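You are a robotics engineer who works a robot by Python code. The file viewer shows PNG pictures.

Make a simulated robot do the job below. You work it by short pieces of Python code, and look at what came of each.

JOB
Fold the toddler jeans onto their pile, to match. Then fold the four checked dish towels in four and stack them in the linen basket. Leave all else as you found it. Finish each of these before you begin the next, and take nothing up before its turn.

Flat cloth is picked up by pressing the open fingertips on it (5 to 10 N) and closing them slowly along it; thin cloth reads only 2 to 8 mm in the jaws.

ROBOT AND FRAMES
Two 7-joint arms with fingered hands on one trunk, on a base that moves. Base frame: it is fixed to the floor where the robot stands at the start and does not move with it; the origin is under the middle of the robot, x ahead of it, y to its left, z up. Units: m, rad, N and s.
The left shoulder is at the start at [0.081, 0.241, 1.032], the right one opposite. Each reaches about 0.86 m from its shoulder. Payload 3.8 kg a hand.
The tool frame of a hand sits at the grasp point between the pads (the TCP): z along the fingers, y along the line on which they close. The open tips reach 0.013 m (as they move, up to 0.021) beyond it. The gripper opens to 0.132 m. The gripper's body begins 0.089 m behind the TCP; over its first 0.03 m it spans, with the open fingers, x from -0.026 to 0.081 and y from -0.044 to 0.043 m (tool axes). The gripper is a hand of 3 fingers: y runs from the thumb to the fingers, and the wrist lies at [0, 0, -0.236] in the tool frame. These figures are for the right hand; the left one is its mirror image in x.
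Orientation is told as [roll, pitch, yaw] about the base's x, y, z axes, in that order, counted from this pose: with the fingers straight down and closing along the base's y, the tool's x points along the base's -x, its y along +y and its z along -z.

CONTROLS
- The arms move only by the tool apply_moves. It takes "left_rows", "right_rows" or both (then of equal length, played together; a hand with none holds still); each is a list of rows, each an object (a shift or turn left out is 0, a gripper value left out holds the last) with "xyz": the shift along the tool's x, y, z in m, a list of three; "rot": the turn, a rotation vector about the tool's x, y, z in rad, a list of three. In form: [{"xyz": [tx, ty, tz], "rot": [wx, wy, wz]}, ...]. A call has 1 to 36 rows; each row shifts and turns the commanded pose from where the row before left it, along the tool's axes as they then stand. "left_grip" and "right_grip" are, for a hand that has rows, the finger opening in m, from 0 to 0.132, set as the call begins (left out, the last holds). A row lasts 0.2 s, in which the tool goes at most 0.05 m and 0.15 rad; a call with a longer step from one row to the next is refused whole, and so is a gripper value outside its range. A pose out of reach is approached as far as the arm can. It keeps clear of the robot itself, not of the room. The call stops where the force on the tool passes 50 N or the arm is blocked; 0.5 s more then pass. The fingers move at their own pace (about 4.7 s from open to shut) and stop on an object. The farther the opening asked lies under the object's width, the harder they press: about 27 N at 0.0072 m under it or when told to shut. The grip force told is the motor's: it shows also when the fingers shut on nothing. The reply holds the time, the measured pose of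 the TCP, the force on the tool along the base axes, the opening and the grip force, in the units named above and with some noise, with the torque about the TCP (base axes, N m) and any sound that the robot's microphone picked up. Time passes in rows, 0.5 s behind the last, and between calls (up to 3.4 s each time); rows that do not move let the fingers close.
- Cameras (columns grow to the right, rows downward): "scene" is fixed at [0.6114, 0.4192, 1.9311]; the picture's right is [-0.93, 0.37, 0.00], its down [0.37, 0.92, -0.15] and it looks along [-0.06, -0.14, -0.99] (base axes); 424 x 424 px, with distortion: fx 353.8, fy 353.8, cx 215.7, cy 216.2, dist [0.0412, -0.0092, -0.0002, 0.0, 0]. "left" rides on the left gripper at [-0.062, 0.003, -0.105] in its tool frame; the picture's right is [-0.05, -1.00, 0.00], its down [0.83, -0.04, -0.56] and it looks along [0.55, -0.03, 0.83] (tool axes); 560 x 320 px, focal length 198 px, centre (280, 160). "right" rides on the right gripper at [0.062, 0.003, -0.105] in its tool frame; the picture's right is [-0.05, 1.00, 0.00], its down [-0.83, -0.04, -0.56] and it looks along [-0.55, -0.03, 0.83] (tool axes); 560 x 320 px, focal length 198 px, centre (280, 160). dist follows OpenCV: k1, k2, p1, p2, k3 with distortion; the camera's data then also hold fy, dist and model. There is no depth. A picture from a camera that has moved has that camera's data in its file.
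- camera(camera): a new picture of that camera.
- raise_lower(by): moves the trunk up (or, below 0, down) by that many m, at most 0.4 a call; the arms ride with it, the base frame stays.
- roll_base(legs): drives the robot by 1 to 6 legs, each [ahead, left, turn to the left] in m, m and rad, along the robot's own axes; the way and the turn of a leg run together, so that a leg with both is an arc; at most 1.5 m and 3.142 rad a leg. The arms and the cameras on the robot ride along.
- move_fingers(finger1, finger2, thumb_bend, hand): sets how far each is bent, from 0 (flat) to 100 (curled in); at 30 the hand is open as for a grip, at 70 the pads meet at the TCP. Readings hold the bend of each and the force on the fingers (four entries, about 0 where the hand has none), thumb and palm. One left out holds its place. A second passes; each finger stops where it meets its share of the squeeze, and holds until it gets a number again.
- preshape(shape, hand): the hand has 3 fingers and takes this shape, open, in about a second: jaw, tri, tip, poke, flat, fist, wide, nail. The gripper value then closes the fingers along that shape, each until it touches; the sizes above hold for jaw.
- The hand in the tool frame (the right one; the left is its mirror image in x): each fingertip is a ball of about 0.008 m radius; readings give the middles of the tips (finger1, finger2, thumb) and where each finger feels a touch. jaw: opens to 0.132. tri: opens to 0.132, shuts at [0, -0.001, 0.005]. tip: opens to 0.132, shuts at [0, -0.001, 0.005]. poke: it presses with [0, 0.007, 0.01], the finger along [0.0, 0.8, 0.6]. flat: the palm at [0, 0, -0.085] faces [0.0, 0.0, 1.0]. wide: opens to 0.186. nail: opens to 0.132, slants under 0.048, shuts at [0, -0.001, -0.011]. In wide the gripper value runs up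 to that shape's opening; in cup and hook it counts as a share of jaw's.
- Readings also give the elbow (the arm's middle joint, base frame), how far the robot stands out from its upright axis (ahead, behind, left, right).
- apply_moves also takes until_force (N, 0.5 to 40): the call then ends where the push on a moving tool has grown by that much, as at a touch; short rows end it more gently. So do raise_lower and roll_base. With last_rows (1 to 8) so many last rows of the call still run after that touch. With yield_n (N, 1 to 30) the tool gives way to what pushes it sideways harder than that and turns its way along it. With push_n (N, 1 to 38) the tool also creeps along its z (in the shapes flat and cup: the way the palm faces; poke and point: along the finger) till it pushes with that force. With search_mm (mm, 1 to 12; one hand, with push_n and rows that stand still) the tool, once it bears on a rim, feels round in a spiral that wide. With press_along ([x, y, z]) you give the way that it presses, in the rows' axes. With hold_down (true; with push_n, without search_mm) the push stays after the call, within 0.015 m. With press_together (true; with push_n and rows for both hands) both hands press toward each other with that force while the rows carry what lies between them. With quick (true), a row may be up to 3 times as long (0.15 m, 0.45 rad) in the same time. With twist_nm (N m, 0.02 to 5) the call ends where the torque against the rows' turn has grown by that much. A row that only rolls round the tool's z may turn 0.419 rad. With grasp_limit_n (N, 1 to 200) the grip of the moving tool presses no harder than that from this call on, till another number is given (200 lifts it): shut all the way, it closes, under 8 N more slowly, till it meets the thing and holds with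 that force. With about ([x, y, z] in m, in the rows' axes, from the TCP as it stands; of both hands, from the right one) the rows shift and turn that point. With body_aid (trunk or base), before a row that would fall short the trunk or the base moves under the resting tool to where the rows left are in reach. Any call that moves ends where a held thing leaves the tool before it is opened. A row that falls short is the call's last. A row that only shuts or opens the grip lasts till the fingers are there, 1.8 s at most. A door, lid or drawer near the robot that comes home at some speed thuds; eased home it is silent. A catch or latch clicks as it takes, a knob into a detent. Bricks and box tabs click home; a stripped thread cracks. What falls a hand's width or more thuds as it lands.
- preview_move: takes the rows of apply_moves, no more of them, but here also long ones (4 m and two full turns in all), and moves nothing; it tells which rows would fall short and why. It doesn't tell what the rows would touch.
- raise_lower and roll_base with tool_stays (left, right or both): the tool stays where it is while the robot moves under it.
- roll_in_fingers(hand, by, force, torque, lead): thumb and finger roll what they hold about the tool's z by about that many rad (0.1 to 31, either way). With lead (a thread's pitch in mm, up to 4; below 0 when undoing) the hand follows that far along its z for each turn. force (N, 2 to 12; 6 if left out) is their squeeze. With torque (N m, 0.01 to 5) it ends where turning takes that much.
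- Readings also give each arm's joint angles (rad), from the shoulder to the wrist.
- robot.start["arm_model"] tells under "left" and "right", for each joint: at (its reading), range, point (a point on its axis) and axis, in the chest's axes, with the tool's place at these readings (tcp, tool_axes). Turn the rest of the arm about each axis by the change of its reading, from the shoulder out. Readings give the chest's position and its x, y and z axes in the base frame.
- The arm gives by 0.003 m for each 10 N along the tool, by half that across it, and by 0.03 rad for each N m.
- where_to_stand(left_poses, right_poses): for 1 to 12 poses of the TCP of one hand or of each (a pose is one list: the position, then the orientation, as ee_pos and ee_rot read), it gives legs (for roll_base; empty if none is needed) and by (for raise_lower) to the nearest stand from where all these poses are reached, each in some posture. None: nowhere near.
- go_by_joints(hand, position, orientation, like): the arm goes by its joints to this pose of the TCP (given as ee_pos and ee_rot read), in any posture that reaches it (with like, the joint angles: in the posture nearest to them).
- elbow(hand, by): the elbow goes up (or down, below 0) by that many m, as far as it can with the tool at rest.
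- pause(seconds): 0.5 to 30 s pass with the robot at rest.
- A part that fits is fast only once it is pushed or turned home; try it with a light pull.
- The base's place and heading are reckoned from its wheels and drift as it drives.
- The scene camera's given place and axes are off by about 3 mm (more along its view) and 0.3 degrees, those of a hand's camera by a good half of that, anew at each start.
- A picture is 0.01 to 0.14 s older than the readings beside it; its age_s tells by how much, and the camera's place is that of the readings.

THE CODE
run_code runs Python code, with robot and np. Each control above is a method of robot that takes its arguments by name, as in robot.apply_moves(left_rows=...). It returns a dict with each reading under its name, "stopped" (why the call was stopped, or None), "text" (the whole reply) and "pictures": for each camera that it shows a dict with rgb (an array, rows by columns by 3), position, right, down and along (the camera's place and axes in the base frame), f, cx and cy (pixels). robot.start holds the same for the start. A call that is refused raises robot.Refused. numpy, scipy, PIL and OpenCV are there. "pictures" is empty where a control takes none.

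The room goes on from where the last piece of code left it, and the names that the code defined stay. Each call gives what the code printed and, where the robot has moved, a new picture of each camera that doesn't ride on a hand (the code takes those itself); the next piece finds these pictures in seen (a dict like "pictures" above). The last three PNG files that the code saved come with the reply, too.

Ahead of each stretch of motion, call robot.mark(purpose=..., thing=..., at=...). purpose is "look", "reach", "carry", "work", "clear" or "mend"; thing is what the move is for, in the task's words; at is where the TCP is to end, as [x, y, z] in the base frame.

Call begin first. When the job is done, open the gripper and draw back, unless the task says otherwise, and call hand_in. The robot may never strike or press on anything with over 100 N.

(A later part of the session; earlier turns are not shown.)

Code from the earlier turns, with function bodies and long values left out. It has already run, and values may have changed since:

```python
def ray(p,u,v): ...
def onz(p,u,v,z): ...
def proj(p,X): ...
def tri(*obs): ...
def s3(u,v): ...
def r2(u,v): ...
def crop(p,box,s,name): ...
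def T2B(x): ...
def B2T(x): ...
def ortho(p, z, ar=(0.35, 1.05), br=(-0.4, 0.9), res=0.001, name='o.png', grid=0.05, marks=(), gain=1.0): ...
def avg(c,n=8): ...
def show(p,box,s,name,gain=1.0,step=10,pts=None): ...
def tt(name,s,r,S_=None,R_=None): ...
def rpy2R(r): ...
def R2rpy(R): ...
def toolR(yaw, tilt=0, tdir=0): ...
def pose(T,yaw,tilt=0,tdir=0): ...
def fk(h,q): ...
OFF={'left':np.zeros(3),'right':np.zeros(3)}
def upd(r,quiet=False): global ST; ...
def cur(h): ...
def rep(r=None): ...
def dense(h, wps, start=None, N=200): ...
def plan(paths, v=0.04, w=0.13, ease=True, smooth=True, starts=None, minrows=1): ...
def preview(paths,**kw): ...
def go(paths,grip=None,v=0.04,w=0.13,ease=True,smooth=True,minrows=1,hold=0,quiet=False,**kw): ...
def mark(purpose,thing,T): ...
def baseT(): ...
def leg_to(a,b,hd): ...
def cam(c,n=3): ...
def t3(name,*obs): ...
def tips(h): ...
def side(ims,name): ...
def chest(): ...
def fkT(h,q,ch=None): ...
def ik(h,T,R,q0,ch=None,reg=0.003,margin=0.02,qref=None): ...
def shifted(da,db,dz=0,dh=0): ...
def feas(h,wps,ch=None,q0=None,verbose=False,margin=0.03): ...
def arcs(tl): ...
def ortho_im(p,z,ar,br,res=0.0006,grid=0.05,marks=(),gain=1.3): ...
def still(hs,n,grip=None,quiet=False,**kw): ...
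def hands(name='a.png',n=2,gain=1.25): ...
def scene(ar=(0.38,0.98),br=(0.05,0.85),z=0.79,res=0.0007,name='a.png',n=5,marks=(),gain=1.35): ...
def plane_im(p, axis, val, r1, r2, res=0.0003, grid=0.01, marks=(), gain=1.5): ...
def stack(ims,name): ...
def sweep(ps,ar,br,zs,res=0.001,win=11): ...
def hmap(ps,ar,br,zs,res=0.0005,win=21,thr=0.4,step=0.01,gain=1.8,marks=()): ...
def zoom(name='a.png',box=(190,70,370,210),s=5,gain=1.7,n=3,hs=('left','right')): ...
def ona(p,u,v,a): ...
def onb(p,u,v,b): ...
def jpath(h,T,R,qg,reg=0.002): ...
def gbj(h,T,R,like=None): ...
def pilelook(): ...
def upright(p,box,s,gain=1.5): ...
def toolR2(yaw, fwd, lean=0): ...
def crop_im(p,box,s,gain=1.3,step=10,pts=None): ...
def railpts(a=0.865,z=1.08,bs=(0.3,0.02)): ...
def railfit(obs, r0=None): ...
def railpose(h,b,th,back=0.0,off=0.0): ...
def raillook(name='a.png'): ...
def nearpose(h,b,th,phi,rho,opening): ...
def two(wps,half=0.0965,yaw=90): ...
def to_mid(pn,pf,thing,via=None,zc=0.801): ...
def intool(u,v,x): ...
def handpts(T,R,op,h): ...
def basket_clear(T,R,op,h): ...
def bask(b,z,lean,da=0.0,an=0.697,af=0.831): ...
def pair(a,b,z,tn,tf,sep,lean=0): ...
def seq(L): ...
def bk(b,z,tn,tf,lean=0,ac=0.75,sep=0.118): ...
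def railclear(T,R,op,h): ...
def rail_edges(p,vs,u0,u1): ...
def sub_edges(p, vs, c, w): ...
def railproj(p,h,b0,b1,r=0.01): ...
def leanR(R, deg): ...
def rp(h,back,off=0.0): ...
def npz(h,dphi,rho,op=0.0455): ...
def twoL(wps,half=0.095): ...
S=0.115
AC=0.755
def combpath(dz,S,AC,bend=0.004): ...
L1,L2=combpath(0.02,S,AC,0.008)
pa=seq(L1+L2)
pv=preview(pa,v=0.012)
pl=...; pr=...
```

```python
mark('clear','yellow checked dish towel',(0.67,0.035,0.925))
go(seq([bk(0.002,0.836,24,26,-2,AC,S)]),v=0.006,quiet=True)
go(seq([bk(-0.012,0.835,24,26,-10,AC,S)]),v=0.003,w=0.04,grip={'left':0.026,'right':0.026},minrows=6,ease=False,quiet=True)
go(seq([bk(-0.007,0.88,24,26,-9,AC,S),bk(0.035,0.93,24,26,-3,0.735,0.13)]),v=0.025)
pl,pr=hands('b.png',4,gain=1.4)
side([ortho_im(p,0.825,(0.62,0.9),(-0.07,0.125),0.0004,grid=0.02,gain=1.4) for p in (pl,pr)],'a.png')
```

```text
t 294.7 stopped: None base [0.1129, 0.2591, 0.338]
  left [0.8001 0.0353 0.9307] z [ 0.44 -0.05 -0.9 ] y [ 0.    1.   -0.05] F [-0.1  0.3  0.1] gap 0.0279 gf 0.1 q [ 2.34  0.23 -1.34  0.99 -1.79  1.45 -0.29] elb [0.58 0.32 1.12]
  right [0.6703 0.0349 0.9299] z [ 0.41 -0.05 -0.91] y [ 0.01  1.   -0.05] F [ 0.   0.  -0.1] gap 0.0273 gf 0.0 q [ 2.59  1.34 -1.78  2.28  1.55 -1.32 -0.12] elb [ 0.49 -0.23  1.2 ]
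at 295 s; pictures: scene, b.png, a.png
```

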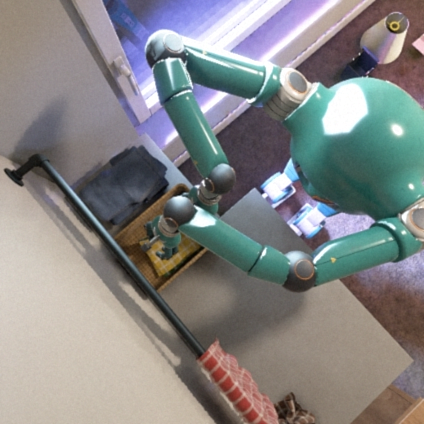

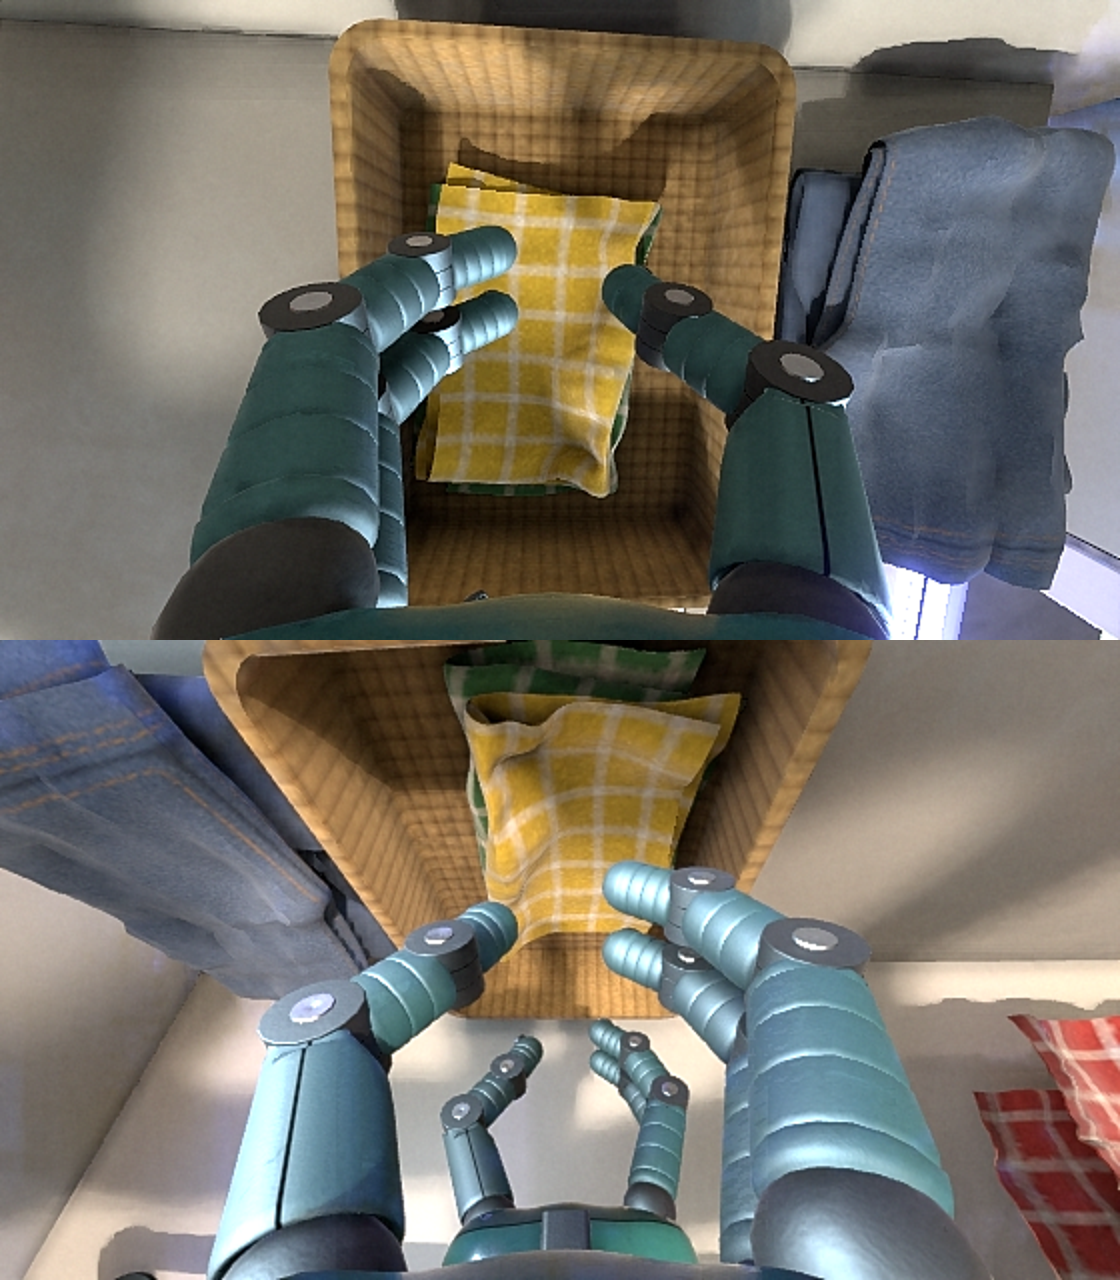

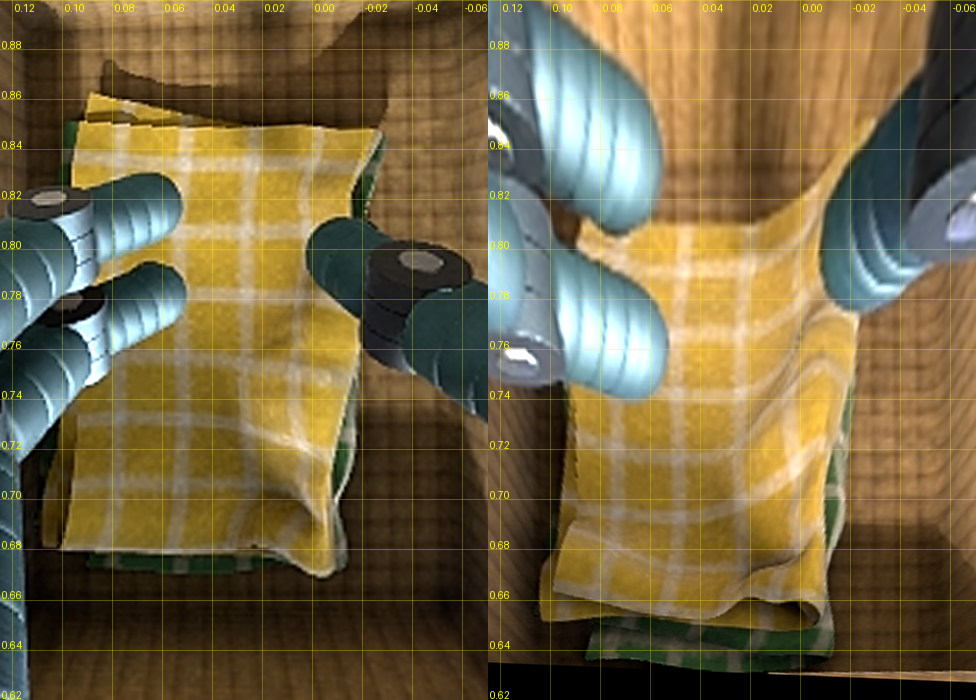

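```python
RL={'left':np.array([0.8665,1.081]),'right':np.array([0.864,1.081])};BB={'left':0.545,'right':0.355};THs={'left':55,'right':55};LN={'left':0,'right':0}
pa={'left':[((0.75,0.17,0.965),toolR(22,28)),((0.745,0.40,1.07),toolR(68,42)),rp('left',0.075)],
    'right':[((0.63,0.09,0.965),toolR(22,26)),((0.70,0.23,1.07),toolR(68,42)),rp('right',0.075)]}
pv=preview({h:pa[h]+[rp(h,0,0.005)] for h in pa},v=0.04)
if 'every row' in pv['text']:
    mark('reach','red checked dish towel',pa['right'][-1][0])
    go(pa,v=0.04,grip={'left':0.046,'right':0.046})
    pl,pr=hands('b.png',4)
    side([crop_im(p,(130,0,430,200),3,1.3,pts=[(RL[h][0],b,RL[h][1]) for b in (BB[h],BB[h]+0.045*(1 if h=='left' else -1))]) for p,h in ((pl,'left'),(pr,'right'))],'a.png')
```

```text
19 rows: every row is in reach
left fingertips at the last pose, as now bent (base frame): [[0.629, 0.807, 1.068], [0.637, 0.784, 1.068], [0.656, 0.803, 1.105]]
right fingertips at the last pose, as now bent (base frame): [[0.697, 0.602, 1.069], [0.689, 0.625, 1.069], [0.716, 0.621, 1.105]]
t 298.4 stopped: None base [0.1129, 0.2591, 0.338]
  left [0.7992 0.5445 1.1276] z [ 0.82  0.   -0.57] y [-0.57  0.   -0.82] F [ 0.1  0.3 -0.2] gap 0.0465 gf 0.0 q [ 2.08  1.72 -0.99  1.93 -1.8   1.25  0.79] elb [0.4  0.73 1.14]
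  right [0.7975 0.3542 1.1283] z [ 0.82  0.01 -0.58] y [-0.58  0.   -0.82] F [-0.2 -0.2 -0.2] gap 0.0465 gf 0.1 q [ 2.7   0.39 -1.5   1.24  1.24 -1.47 -1.68] elb [0.54 0.06 1.24]
at 298 s; pictures: scene, b.png, a.png
```

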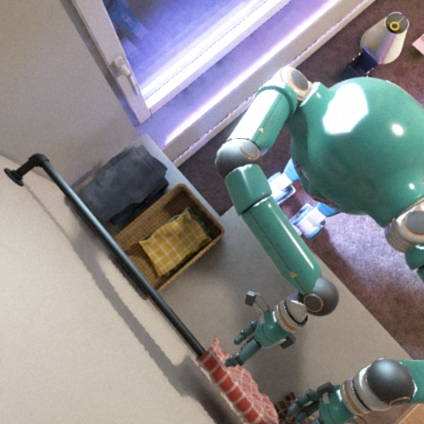

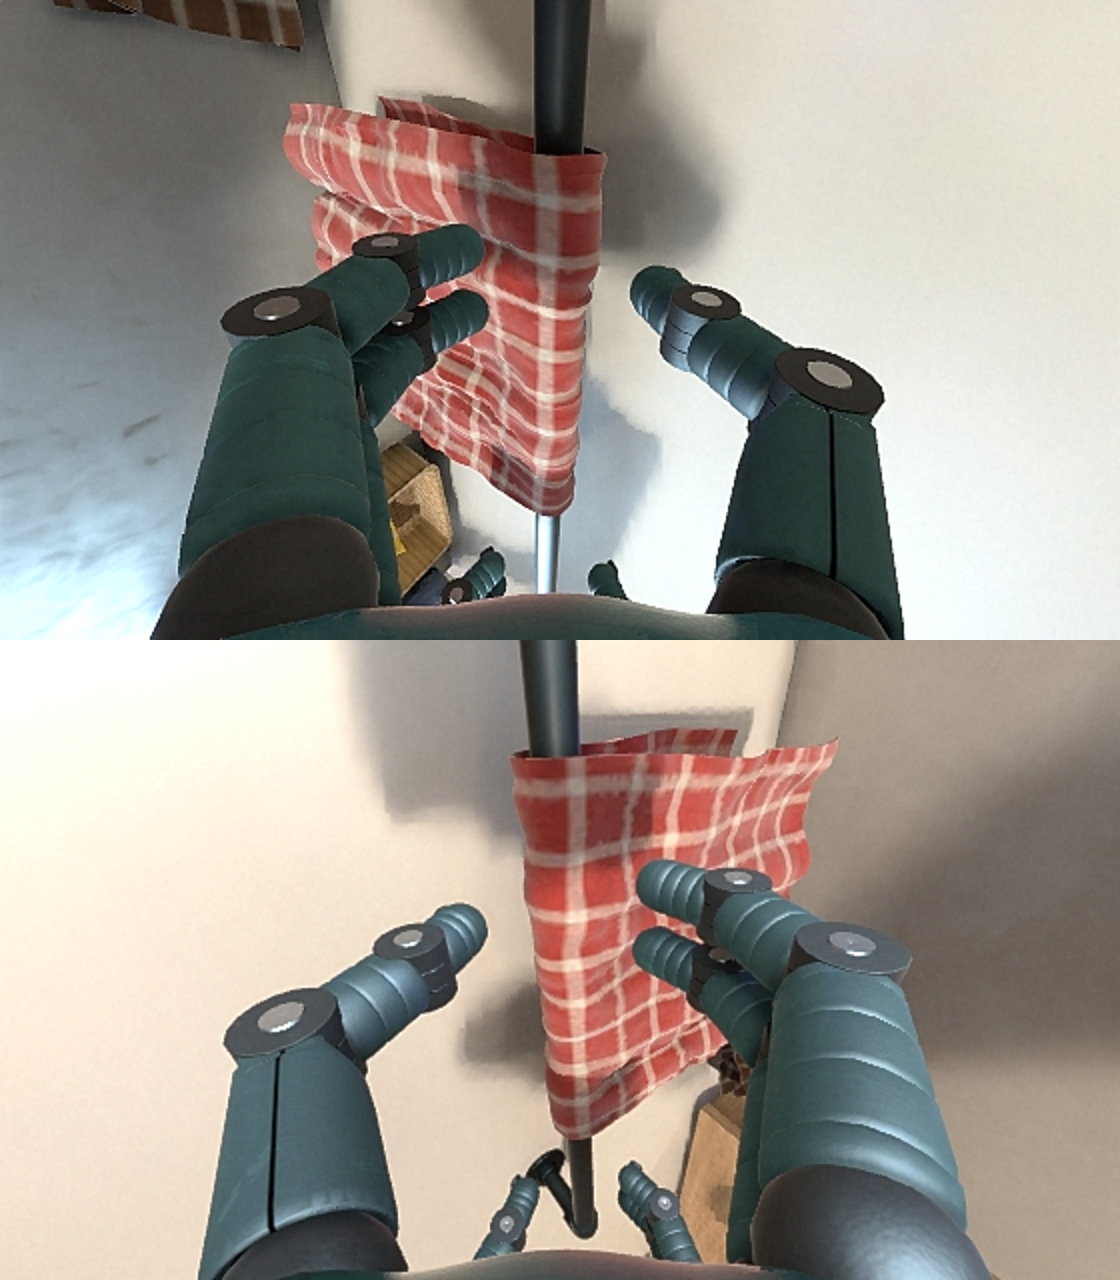

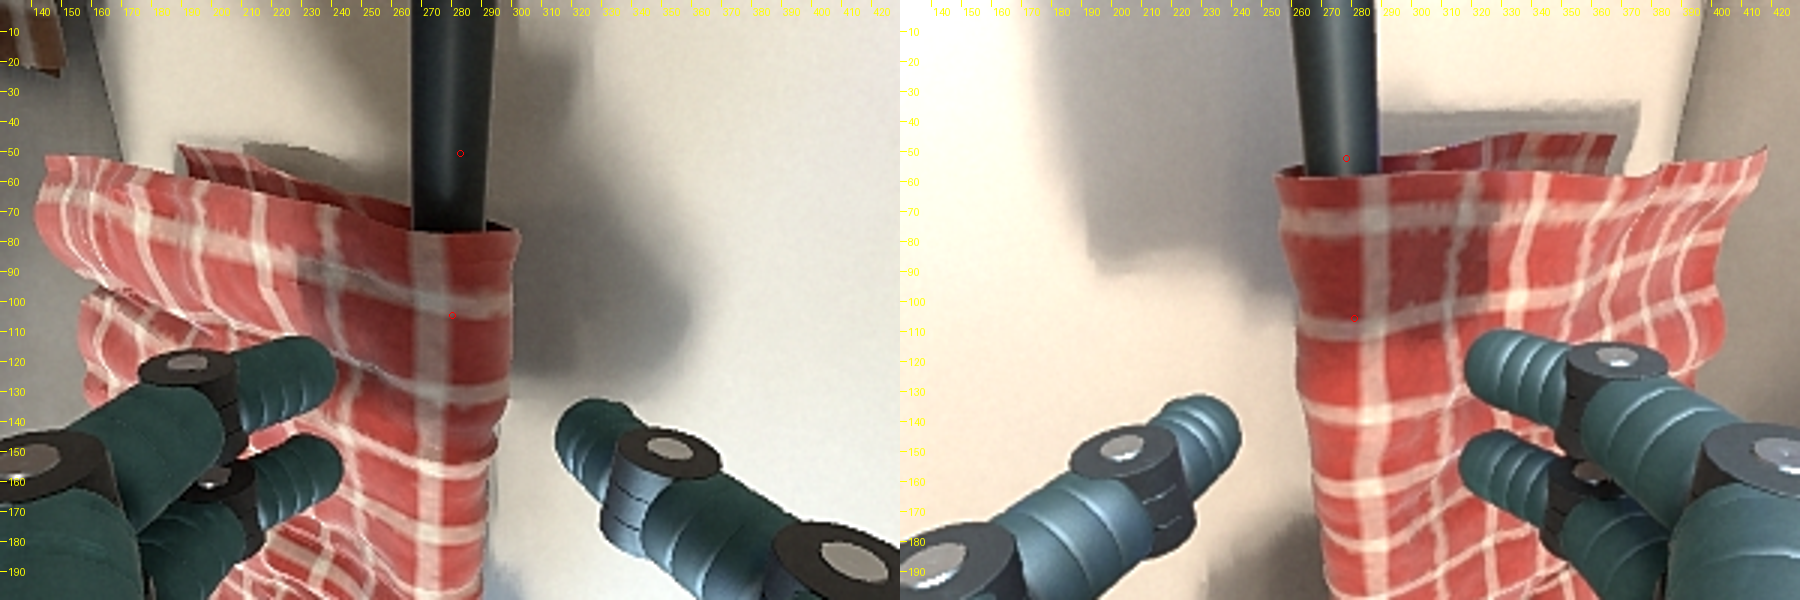

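```python
EL=sub_edges(pl,[5,15,25,35,45,55,65],lambda v:280.7-0.017*v,lambda v:14-0.03*v)
ER=sub_edges(pr,[5,12,20,28,36,44,50],lambda v:274+0.055*v,lambda v:14.2-0.035*v)
OL=[(pl,u1,v,-1) for v,u1,u2 in EL]+[(pl,u2,v,1) for v,u1,u2 in EL]
OR=[(pr,u2,v,-1) for v,u1,u2 in ER]+[(pr,u1,v,1) for v,u1,u2 in ER]
print(railfit(OL,0.0104),railfit(OR,0.0104))
eL=B2T(ona(pl,280,77,0.852));eR=B2T(ona(pr,278,58.5,0.850));print(eL,eR)
```

```text
(array([0.8643, 1.0788, 0.01  ]), array([-0.0002, -0.0001, -0.0001, -0.    ,  0.    ,  0.0001,  0.0004,
       -0.0003, -0.    , -0.0002, -0.0001,  0.0002, -0.    ,  0.0004])) (array([0.8658, 1.0813, 0.01  ]), array([-0.0001, -0.0001,  0.0001,  0.0001,  0.    ,  0.0001, -0.    ,
        0.0002,  0.    ,  0.    ,  0.0002, -0.0001, -0.0002, -0.0002]))
[0.992  0.2641 1.0893] [0.9054 0.0188 1.0911]
at 298 s; pictures: none, as the robot has not moved
```

```python
eL=ona(pl,280,77,0.851);eR=ona(pr,278,58.5,0.851);print(eL,eR)
RL={'left':np.array([0.8643,1.079]),'right':np.array([0.8655,1.0813])}
BB={'left':round(eL[1]-0.033,4),'right':round(eR[1]+0.033,4)};THs={'left':70,'right':73};print(BB)
pa={h:[rp(h,0.035,0),rp(h,0.012,0)] for h in BB}
pv=preview({h:pa[h]+[rp(h,0,0)] for h in pa},v=0.02)
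if 'every row' in pv['text'] and 0.17<BB['left']-BB['right']<0.215:
    mark('reach','red checked dish towel',pa['right'][-1][0])
    go(pa,v=0.02)
    ql,qr=raillook('a.png')
```

```text
[0.851  0.5729 1.0899] [0.851  0.3127 1.0904]
{'left': np.float64(0.5399), 'right': np.float64(0.3457)}
6 rows: every row is in reach
left fingertips at the last pose, as now bent (base frame): [[0.629, 0.802, 1.05], [0.636, 0.779, 1.05], [0.652, 0.797, 1.109]]
right fingertips at the last pose, as now bent (base frame): [[0.703, 0.595, 1.052], [0.695, 0.617, 1.052], [0.715, 0.612, 1.112]]
t 300.1 stopped: None base [0.1129, 0.2591, 0.338]
  left [0.849  0.5397 1.0842] z [ 0.94 -0.   -0.35] y [-0.35 -0.   -0.94] F [-0.3  0.3  0.2] gap 0.0465 gf 0.1 q [ 1.92  1.74 -1.11  2.03 -2.27  0.89  1.12] elb [0.4  0.73 1.13]
  right [0.8491 0.345  1.0861] z [ 0.96  0.   -0.29] y [-0.29 -0.   -0.96] F [-0.5  0.5 -0.7] gap 0.0465 gf 0.2 q [ 2.63  0.38 -1.71  1.39  0.86 -1.36 -1.38] elb [0.56 0.06 1.21]
at 301 s; pictures: scene, a.png
```

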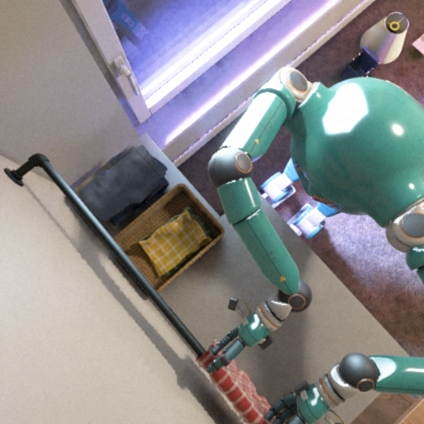

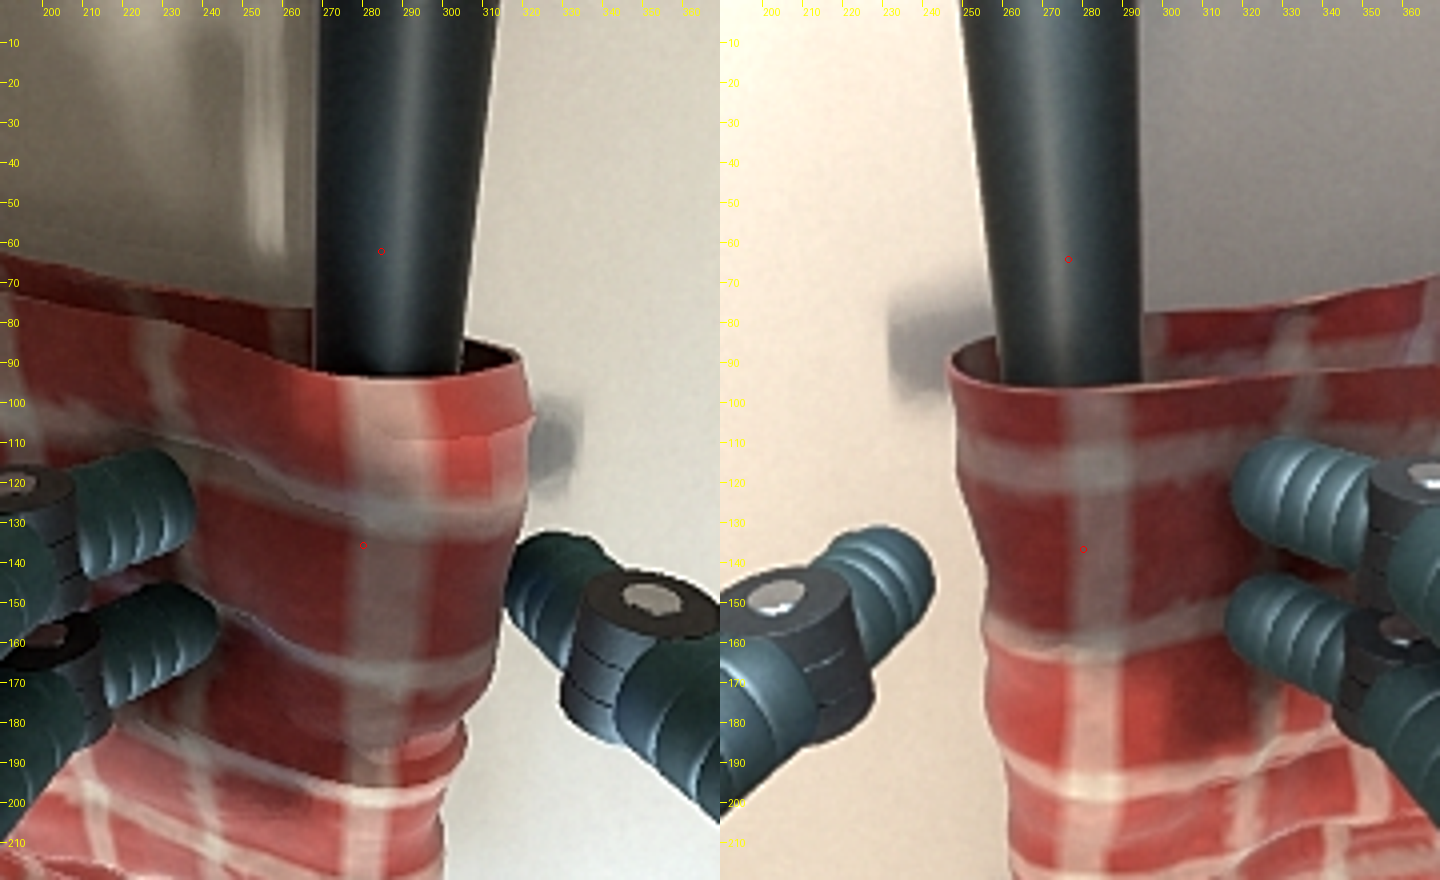

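```python
RL['left']=np.array([0.8645,1.0807]);THs={'left':69,'right':75}
mark('reach','red checked dish towel',rp('right',0)[0])
go({h:[rp(h,0.0,0)] for h in BB},v=0.005,quiet=True)
ql,qr=raillook('b.png')
mark('work','red checked dish towel',rp('right',0.021)[0])
still(['left','right'],5,grip={'left':0.0,'right':0.0},grasp_limit_n=8)
go({h:[rp(h,0.012,0),rp(h,0.0175,0),rp(h,0.021,0)] for h in BB},v=0.0025,smooth=False,ease=False,grasp_limit_n=12,hold=2)
ql,qr=raillook('a.png')
```

```text
t 306.2 stopped: None base [0.1129, 0.2591, 0.338]
  left [0.8596 0.5396 1.0826] z [ 0.93  0.   -0.36] y [-0.36 -0.   -0.93] F [-1.1  0.4 -0.1] gap 0.0165 gf 8.3 q [ 1.92  1.7  -1.11  1.98 -2.26  0.9   1.1 ] elb [0.41 0.73 1.12]
  right [0.8598 0.3467 1.0826] z [ 0.96 -0.   -0.26] y [-0.26 -0.   -0.96] F [-3.6 -0.6 -0.9] gap 0.0173 gf 7.9 q [ 2.61  0.36 -1.73  1.36  0.82 -1.35 -1.37] elb [0.56 0.06 1.2 ]
t 309.0 stopped: None base [0.1129, 0.2591, 0.338]
  left [0.8386 0.5404 1.0907] z [ 0.93  0.   -0.36] y [-0.36  0.   -0.93] F [-3.2  0.7 -1.3] gap 0.0074 gf 11.9 q [ 1.92  1.75 -1.09  2.05 -2.23  0.92  1.1 ] elb [0.39 0.73 1.13]
  right [0.8408 0.3454 1.0881] z [ 0.97 -0.   -0.26] y [-0.26  0.01 -0.97] F [-0.8  0.2 -0.8] gap 0.0083 gf 12.4 q [ 2.63  0.38 -1.72  1.44  0.82 -1.4  -1.34] elb [0.56 0.06 1.21]
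at 310 s; pictures: scene, b.png, a.png
```

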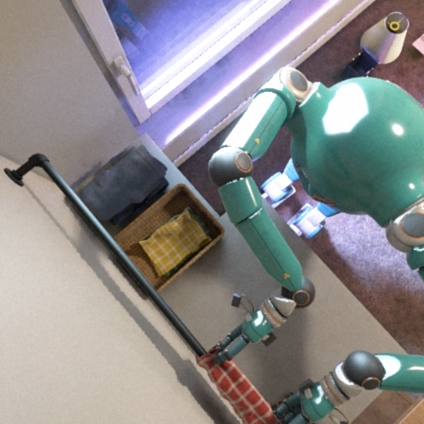

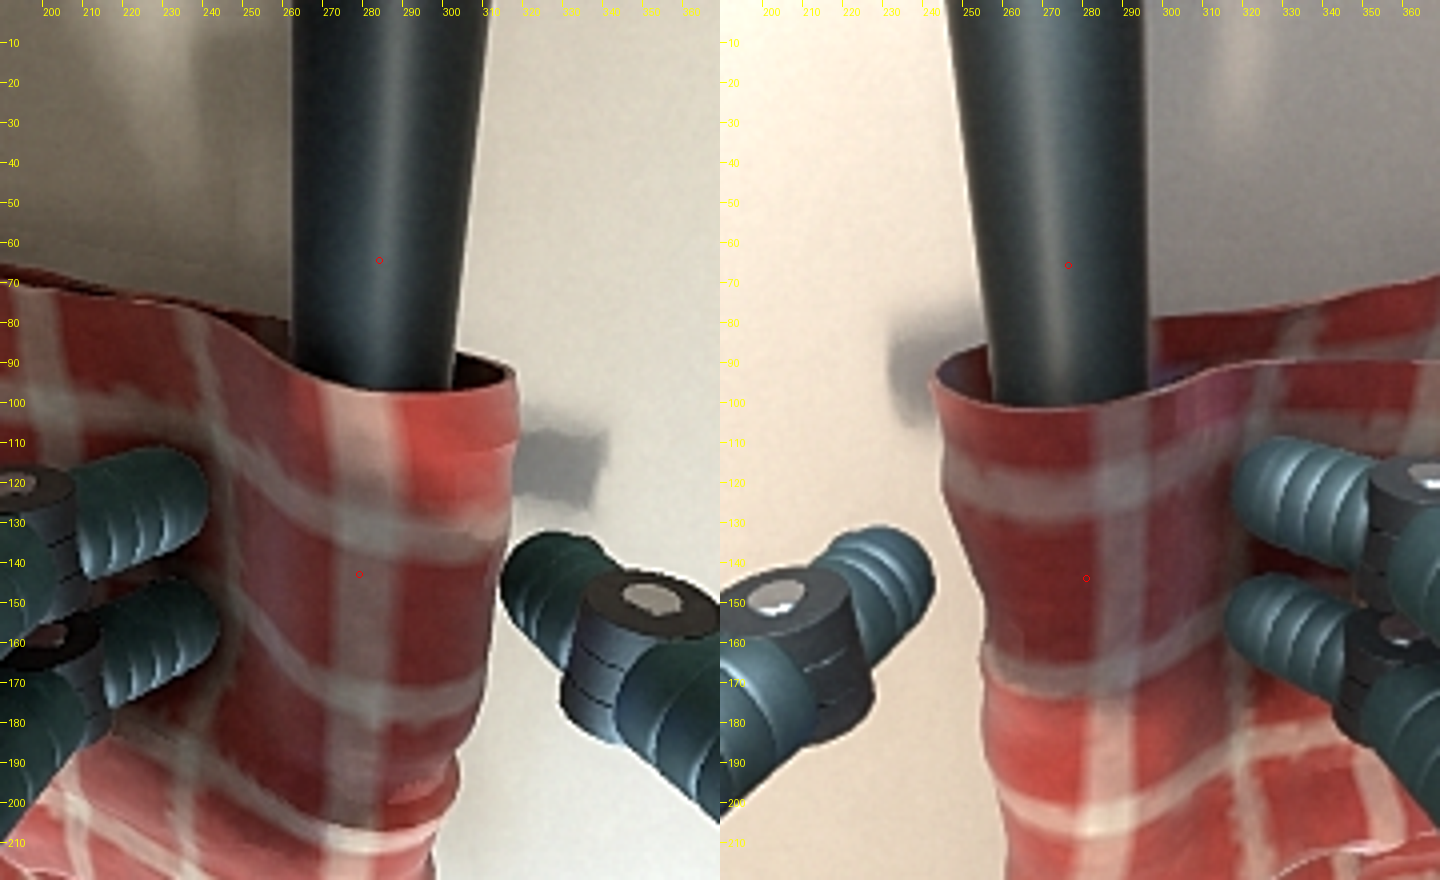

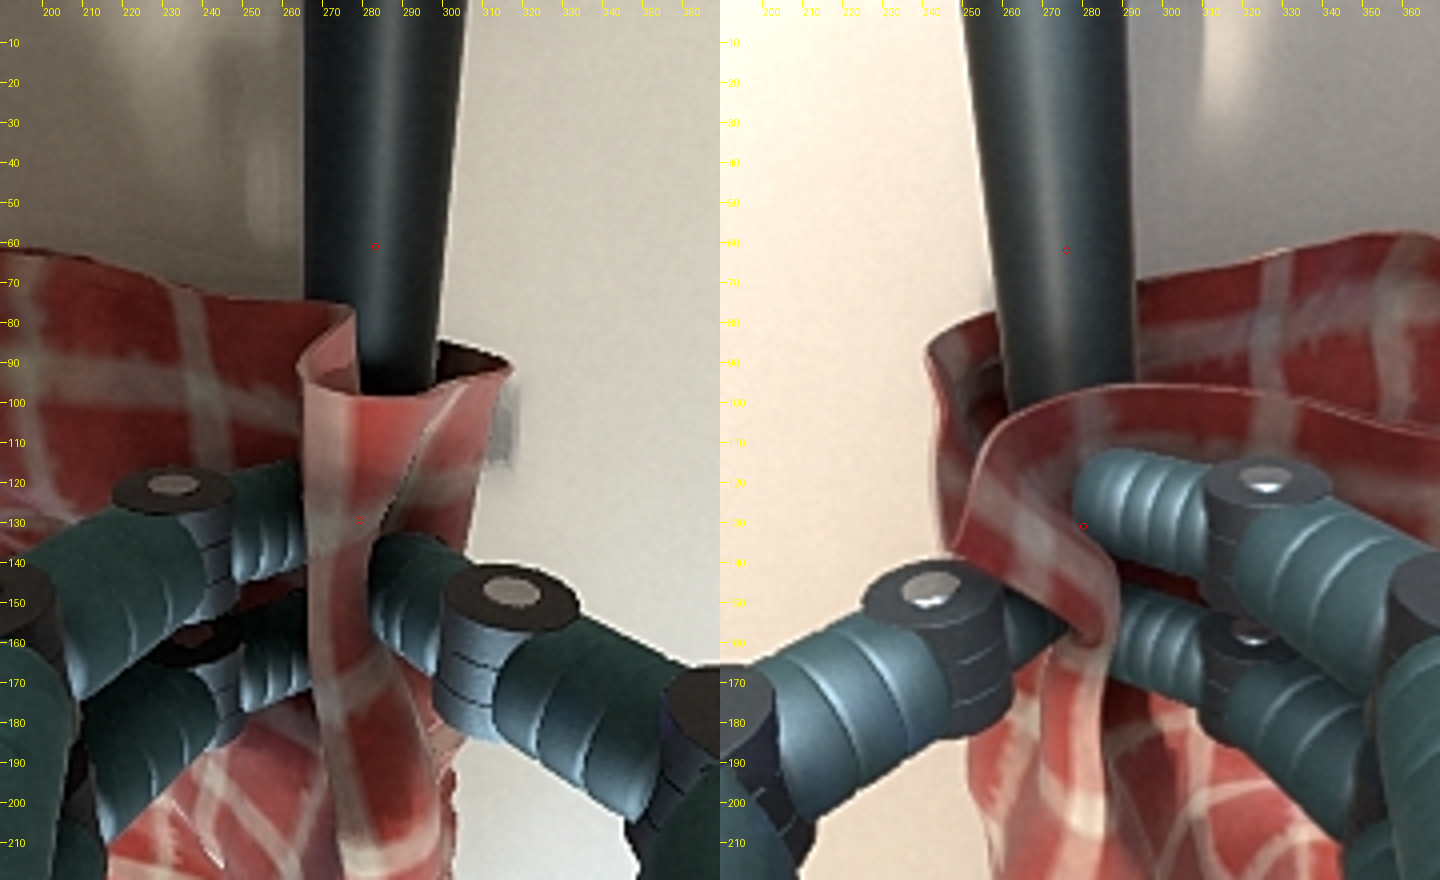

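```python
hb=(BB['left']-BB['right'])/2-0.001;bc0=(BB['left']+BB['right'])/2;bc=0.335
W=[(0.80,bc0,1.115,58,62,0),(0.74,bc0-0.01,1.145,42,44,0),(0.668,bc0-0.04,1.15,27,28,0),(0.68,bc+0.015,1.10,21,21,0),(0.735,bc,1.03,20,20,0)]
pa=twoL(W,hb);pv=preview(pa,v=0.025)
if 'every row' in pv['text']:
    mark('carry','red checked dish towel',(0.735,bc-hb,1.03))
    go(pa,v=0.025)
    pl,pr=hands('b.png',3)
```

```text
16 rows: every row is in reach
left fingertips at the last pose, as now bent (base frame): [[0.547, 0.659, 1.023], [0.555, 0.636, 1.023], [0.564, 0.652, 1.031]]
right fingertips at the last pose, as now bent (base frame): [[0.618, 0.452, 1.024], [0.611, 0.475, 1.024], [0.626, 0.468, 1.03]]
t 314.5 stopped: None base [0.1129, 0.2591, 0.338]
  left [0.7361 0.4316 1.0289] z [ 0.35 -0.   -0.94] y [-0.94 -0.   -0.35] F [-0.2  0.5 -0.3] gap 0.0049 gf 12.0 q [ 2.19  1.37 -1.09  1.84 -1.49  1.7   0.99] elb [0.5  0.66 1.15]
  right [0.7361 0.2383 1.0301] z [ 0.34 -0.   -0.94] y [-0.94 -0.   -0.34] F [ 0.   0.  -0.4] gap 0.0053 gf 12.1 q [ 2.48  0.69 -1.33  1.48  1.66 -1.65 -1.8 ] elb [ 0.58 -0.04  1.2 ]
at 315 s; pictures: scene, b.png
```

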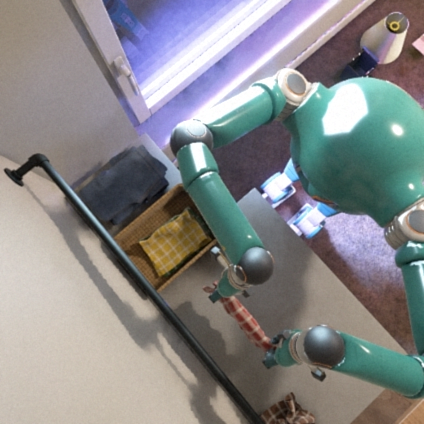

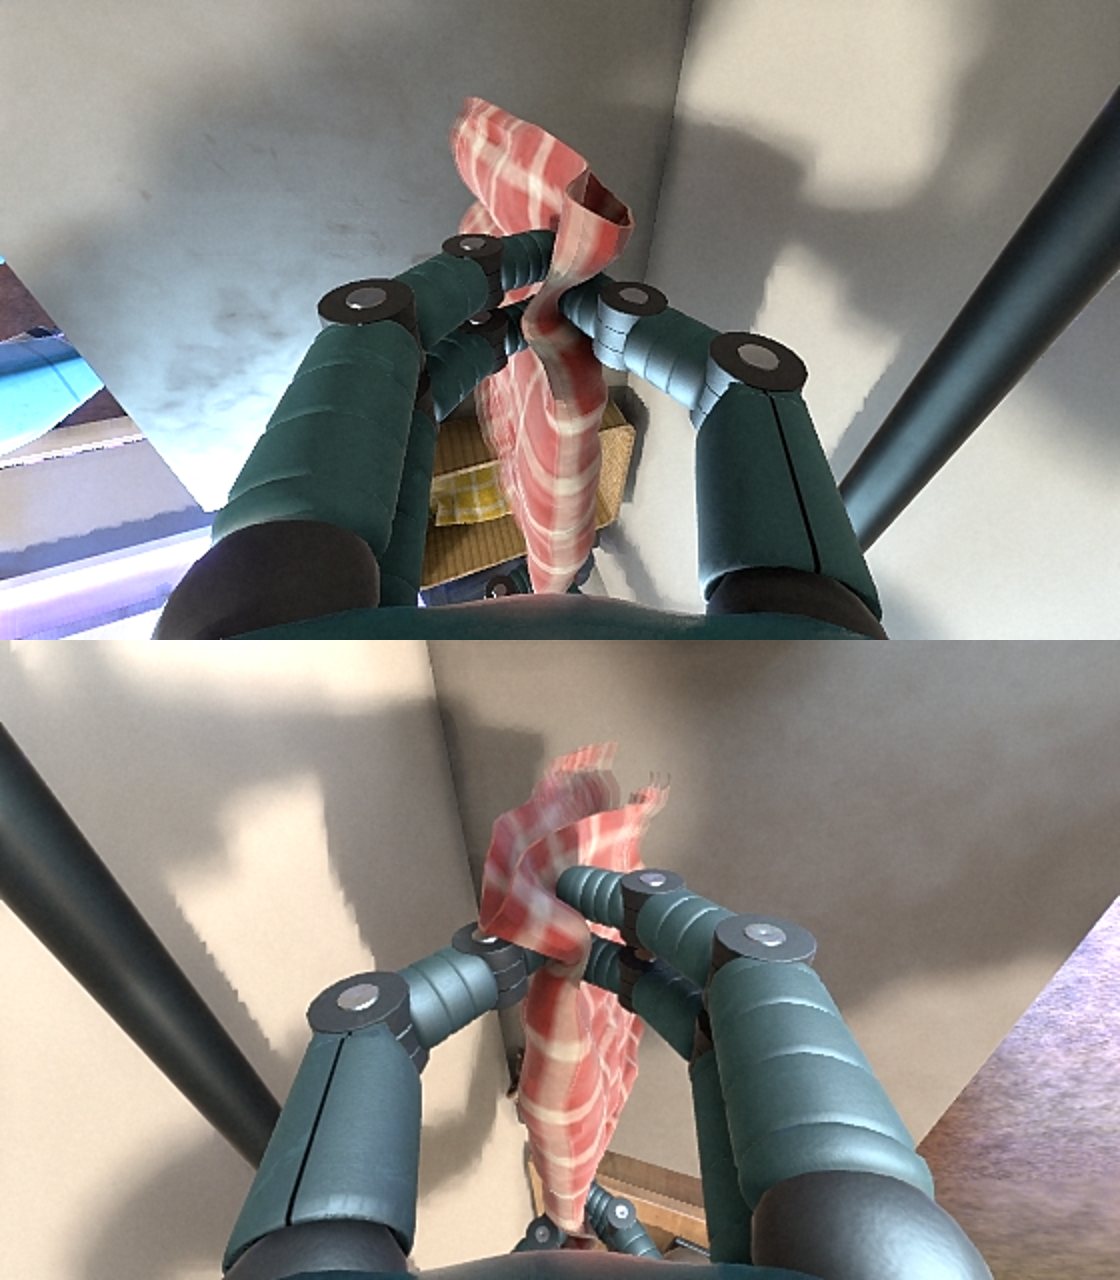

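```python
pa=two([(0.762,bc,.992,20),(0.746,bc,.958,20),(0.675,bc,.885,18),(0.612,bc,.823,15),(0.590,bc,.806,14)],hb)
pv=preview(pa,v=0.02)
if 'every row' in pv['text']:
    mark('work','red checked dish towel',(0.59,bc-hb,0.806))
    go(pa,v=0.02)
    hands('b.png')
    scene(ar=(0.5,0.95),br=(0.1,0.8),res=0.0006,name='a.png',gain=1.2)
```

```text
17 rows: every row is in reach
left fingertips at the last pose, as now bent (base frame): [[0.409, 0.612, 0.802], [0.416, 0.589, 0.802], [0.424, 0.604, 0.808]]
right fingertips at the last pose, as now bent (base frame): [[0.479, 0.405, 0.8], [0.471, 0.428, 0.8], [0.487, 0.421, 0.807]]
t 320.6 stopped: None base [0.1129, 0.2591, 0.338]
  left [0.5884 0.4312 0.8065] z [ 0.24 -0.   -0.97] y [-0.97  0.   -0.24] F [-0.   0.5  0. ] gap 0.0049 gf 12.1 q [ 1.78  1.56 -1.27  2.51 -1.8   1.35  1.42] elb [0.45 0.72 1.09]
  right [0.5895 0.239  0.806 ] z [ 0.24 -0.   -0.97] y [-0.97 -0.   -0.24] F [ 0.  -0.2 -0.4] gap 0.0053 gf 12.5 q [ 2.19  0.62 -1.5   2.08  1.4  -1.45 -1.18] elb [ 0.61 -0.04  1.1 ]
at 321 s; pictures: scene, b.png, a.png
```

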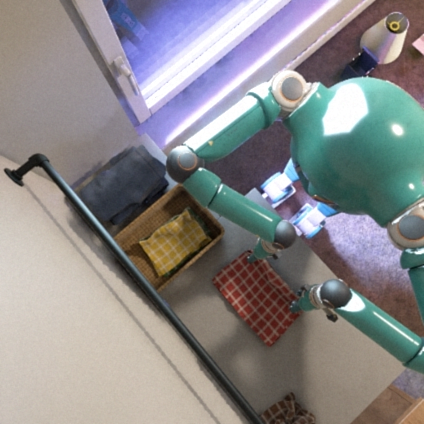

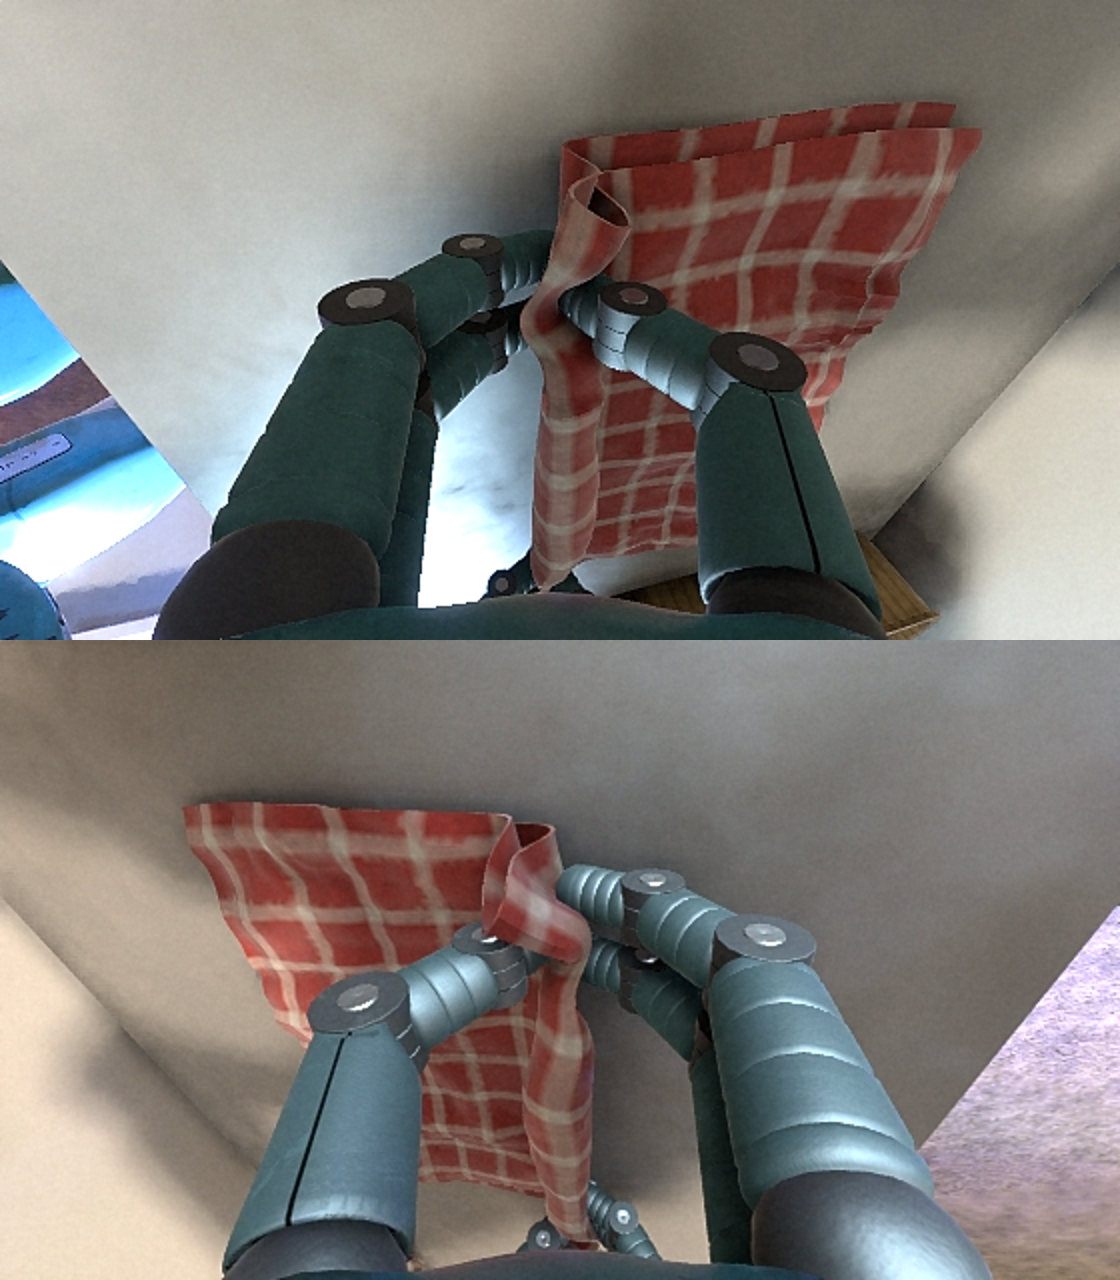

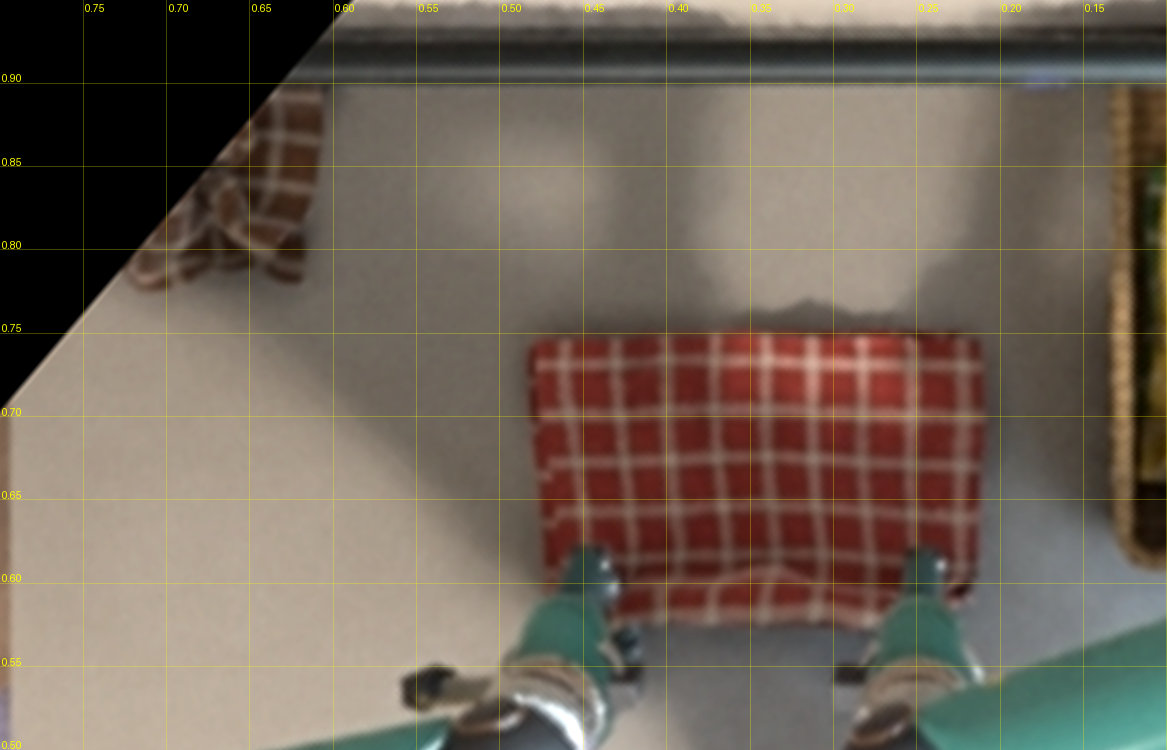

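```python
mark('clear','red checked dish towel',(0.54,bc-hb,0.83))
go(two([(0.568,bc,.804,2)],hb),v=0.005,grip={'left':0.04,'right':0.04},quiet=True)
hands('c.png')
pn=np.array([0.600,0.345]);pf=np.array([0.72,0.352])
pa={'left':[((0.545,bc+hb,0.812),toolR(90)),((0.535,bc+hb,0.845),toolR(86)),((0.64,0.41,0.865),toolR(45)),((pf[0],pf[1],0.842),toolR(2))],
    'right':[((0.545,bc-hb,0.812),toolR(90)),((0.535,bc-hb,0.845),toolR(86)),((0.56,0.275,0.865),toolR(45)),((pn[0],pn[1],0.84),toolR(2))]}
pv=preview(pa,v=0.03)
if 'every row' in pv['text']:
    mark('reach','red checked dish towel',(pn[0],pn[1],0.84))
    go(pa,v=0.03,grip={'left':0.034,'right':0.034})
    pl,pr=hands('b.png',3)
    side([ortho_im(p,0.787,(0.52,0.79),(0.17,0.51),0.0004,grid=0.02,gain=1.4,marks=[pn,pf]) for p in (pl,pr)],'a.png')
```

```text
15 rows: every row is in reach
left fingertips at the last pose, as now bent (base frame): [[0.568, 0.601, 0.837], [0.545, 0.592, 0.837], [0.577, 0.543, 0.839]]
right fingertips at the last pose, as now bent (base frame): [[0.434, 0.543, 0.835], [0.457, 0.552, 0.835], [0.466, 0.494, 0.836]]
t 325.7 stopped: None base [0.1129, 0.2591, 0.338]
  left [0.7202 0.3526 0.8422] z [-0.  0. -1.] y [-0.04  1.    0.  ] F [-0.3  0.3 -0.1] gap 0.0357 gf 0.0 q [ 1.95  1.07 -1.23  1.74 -1.5   1.6  -0.43] elb [0.56 0.61 1.07]
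  right [0.6002 0.3451 0.8399] z [-0. -0. -1.] y [-0.03  1.    0.  ] F [-0.1 -0.3 -0.1] gap 0.0343 gf 0.0 q [ 2.32  0.36 -1.49  1.52  1.8  -1.42  0.04] elb [0.59 0.05 1.12]
at 326 s; pictures: scene, c.png, b.png, a.png
```

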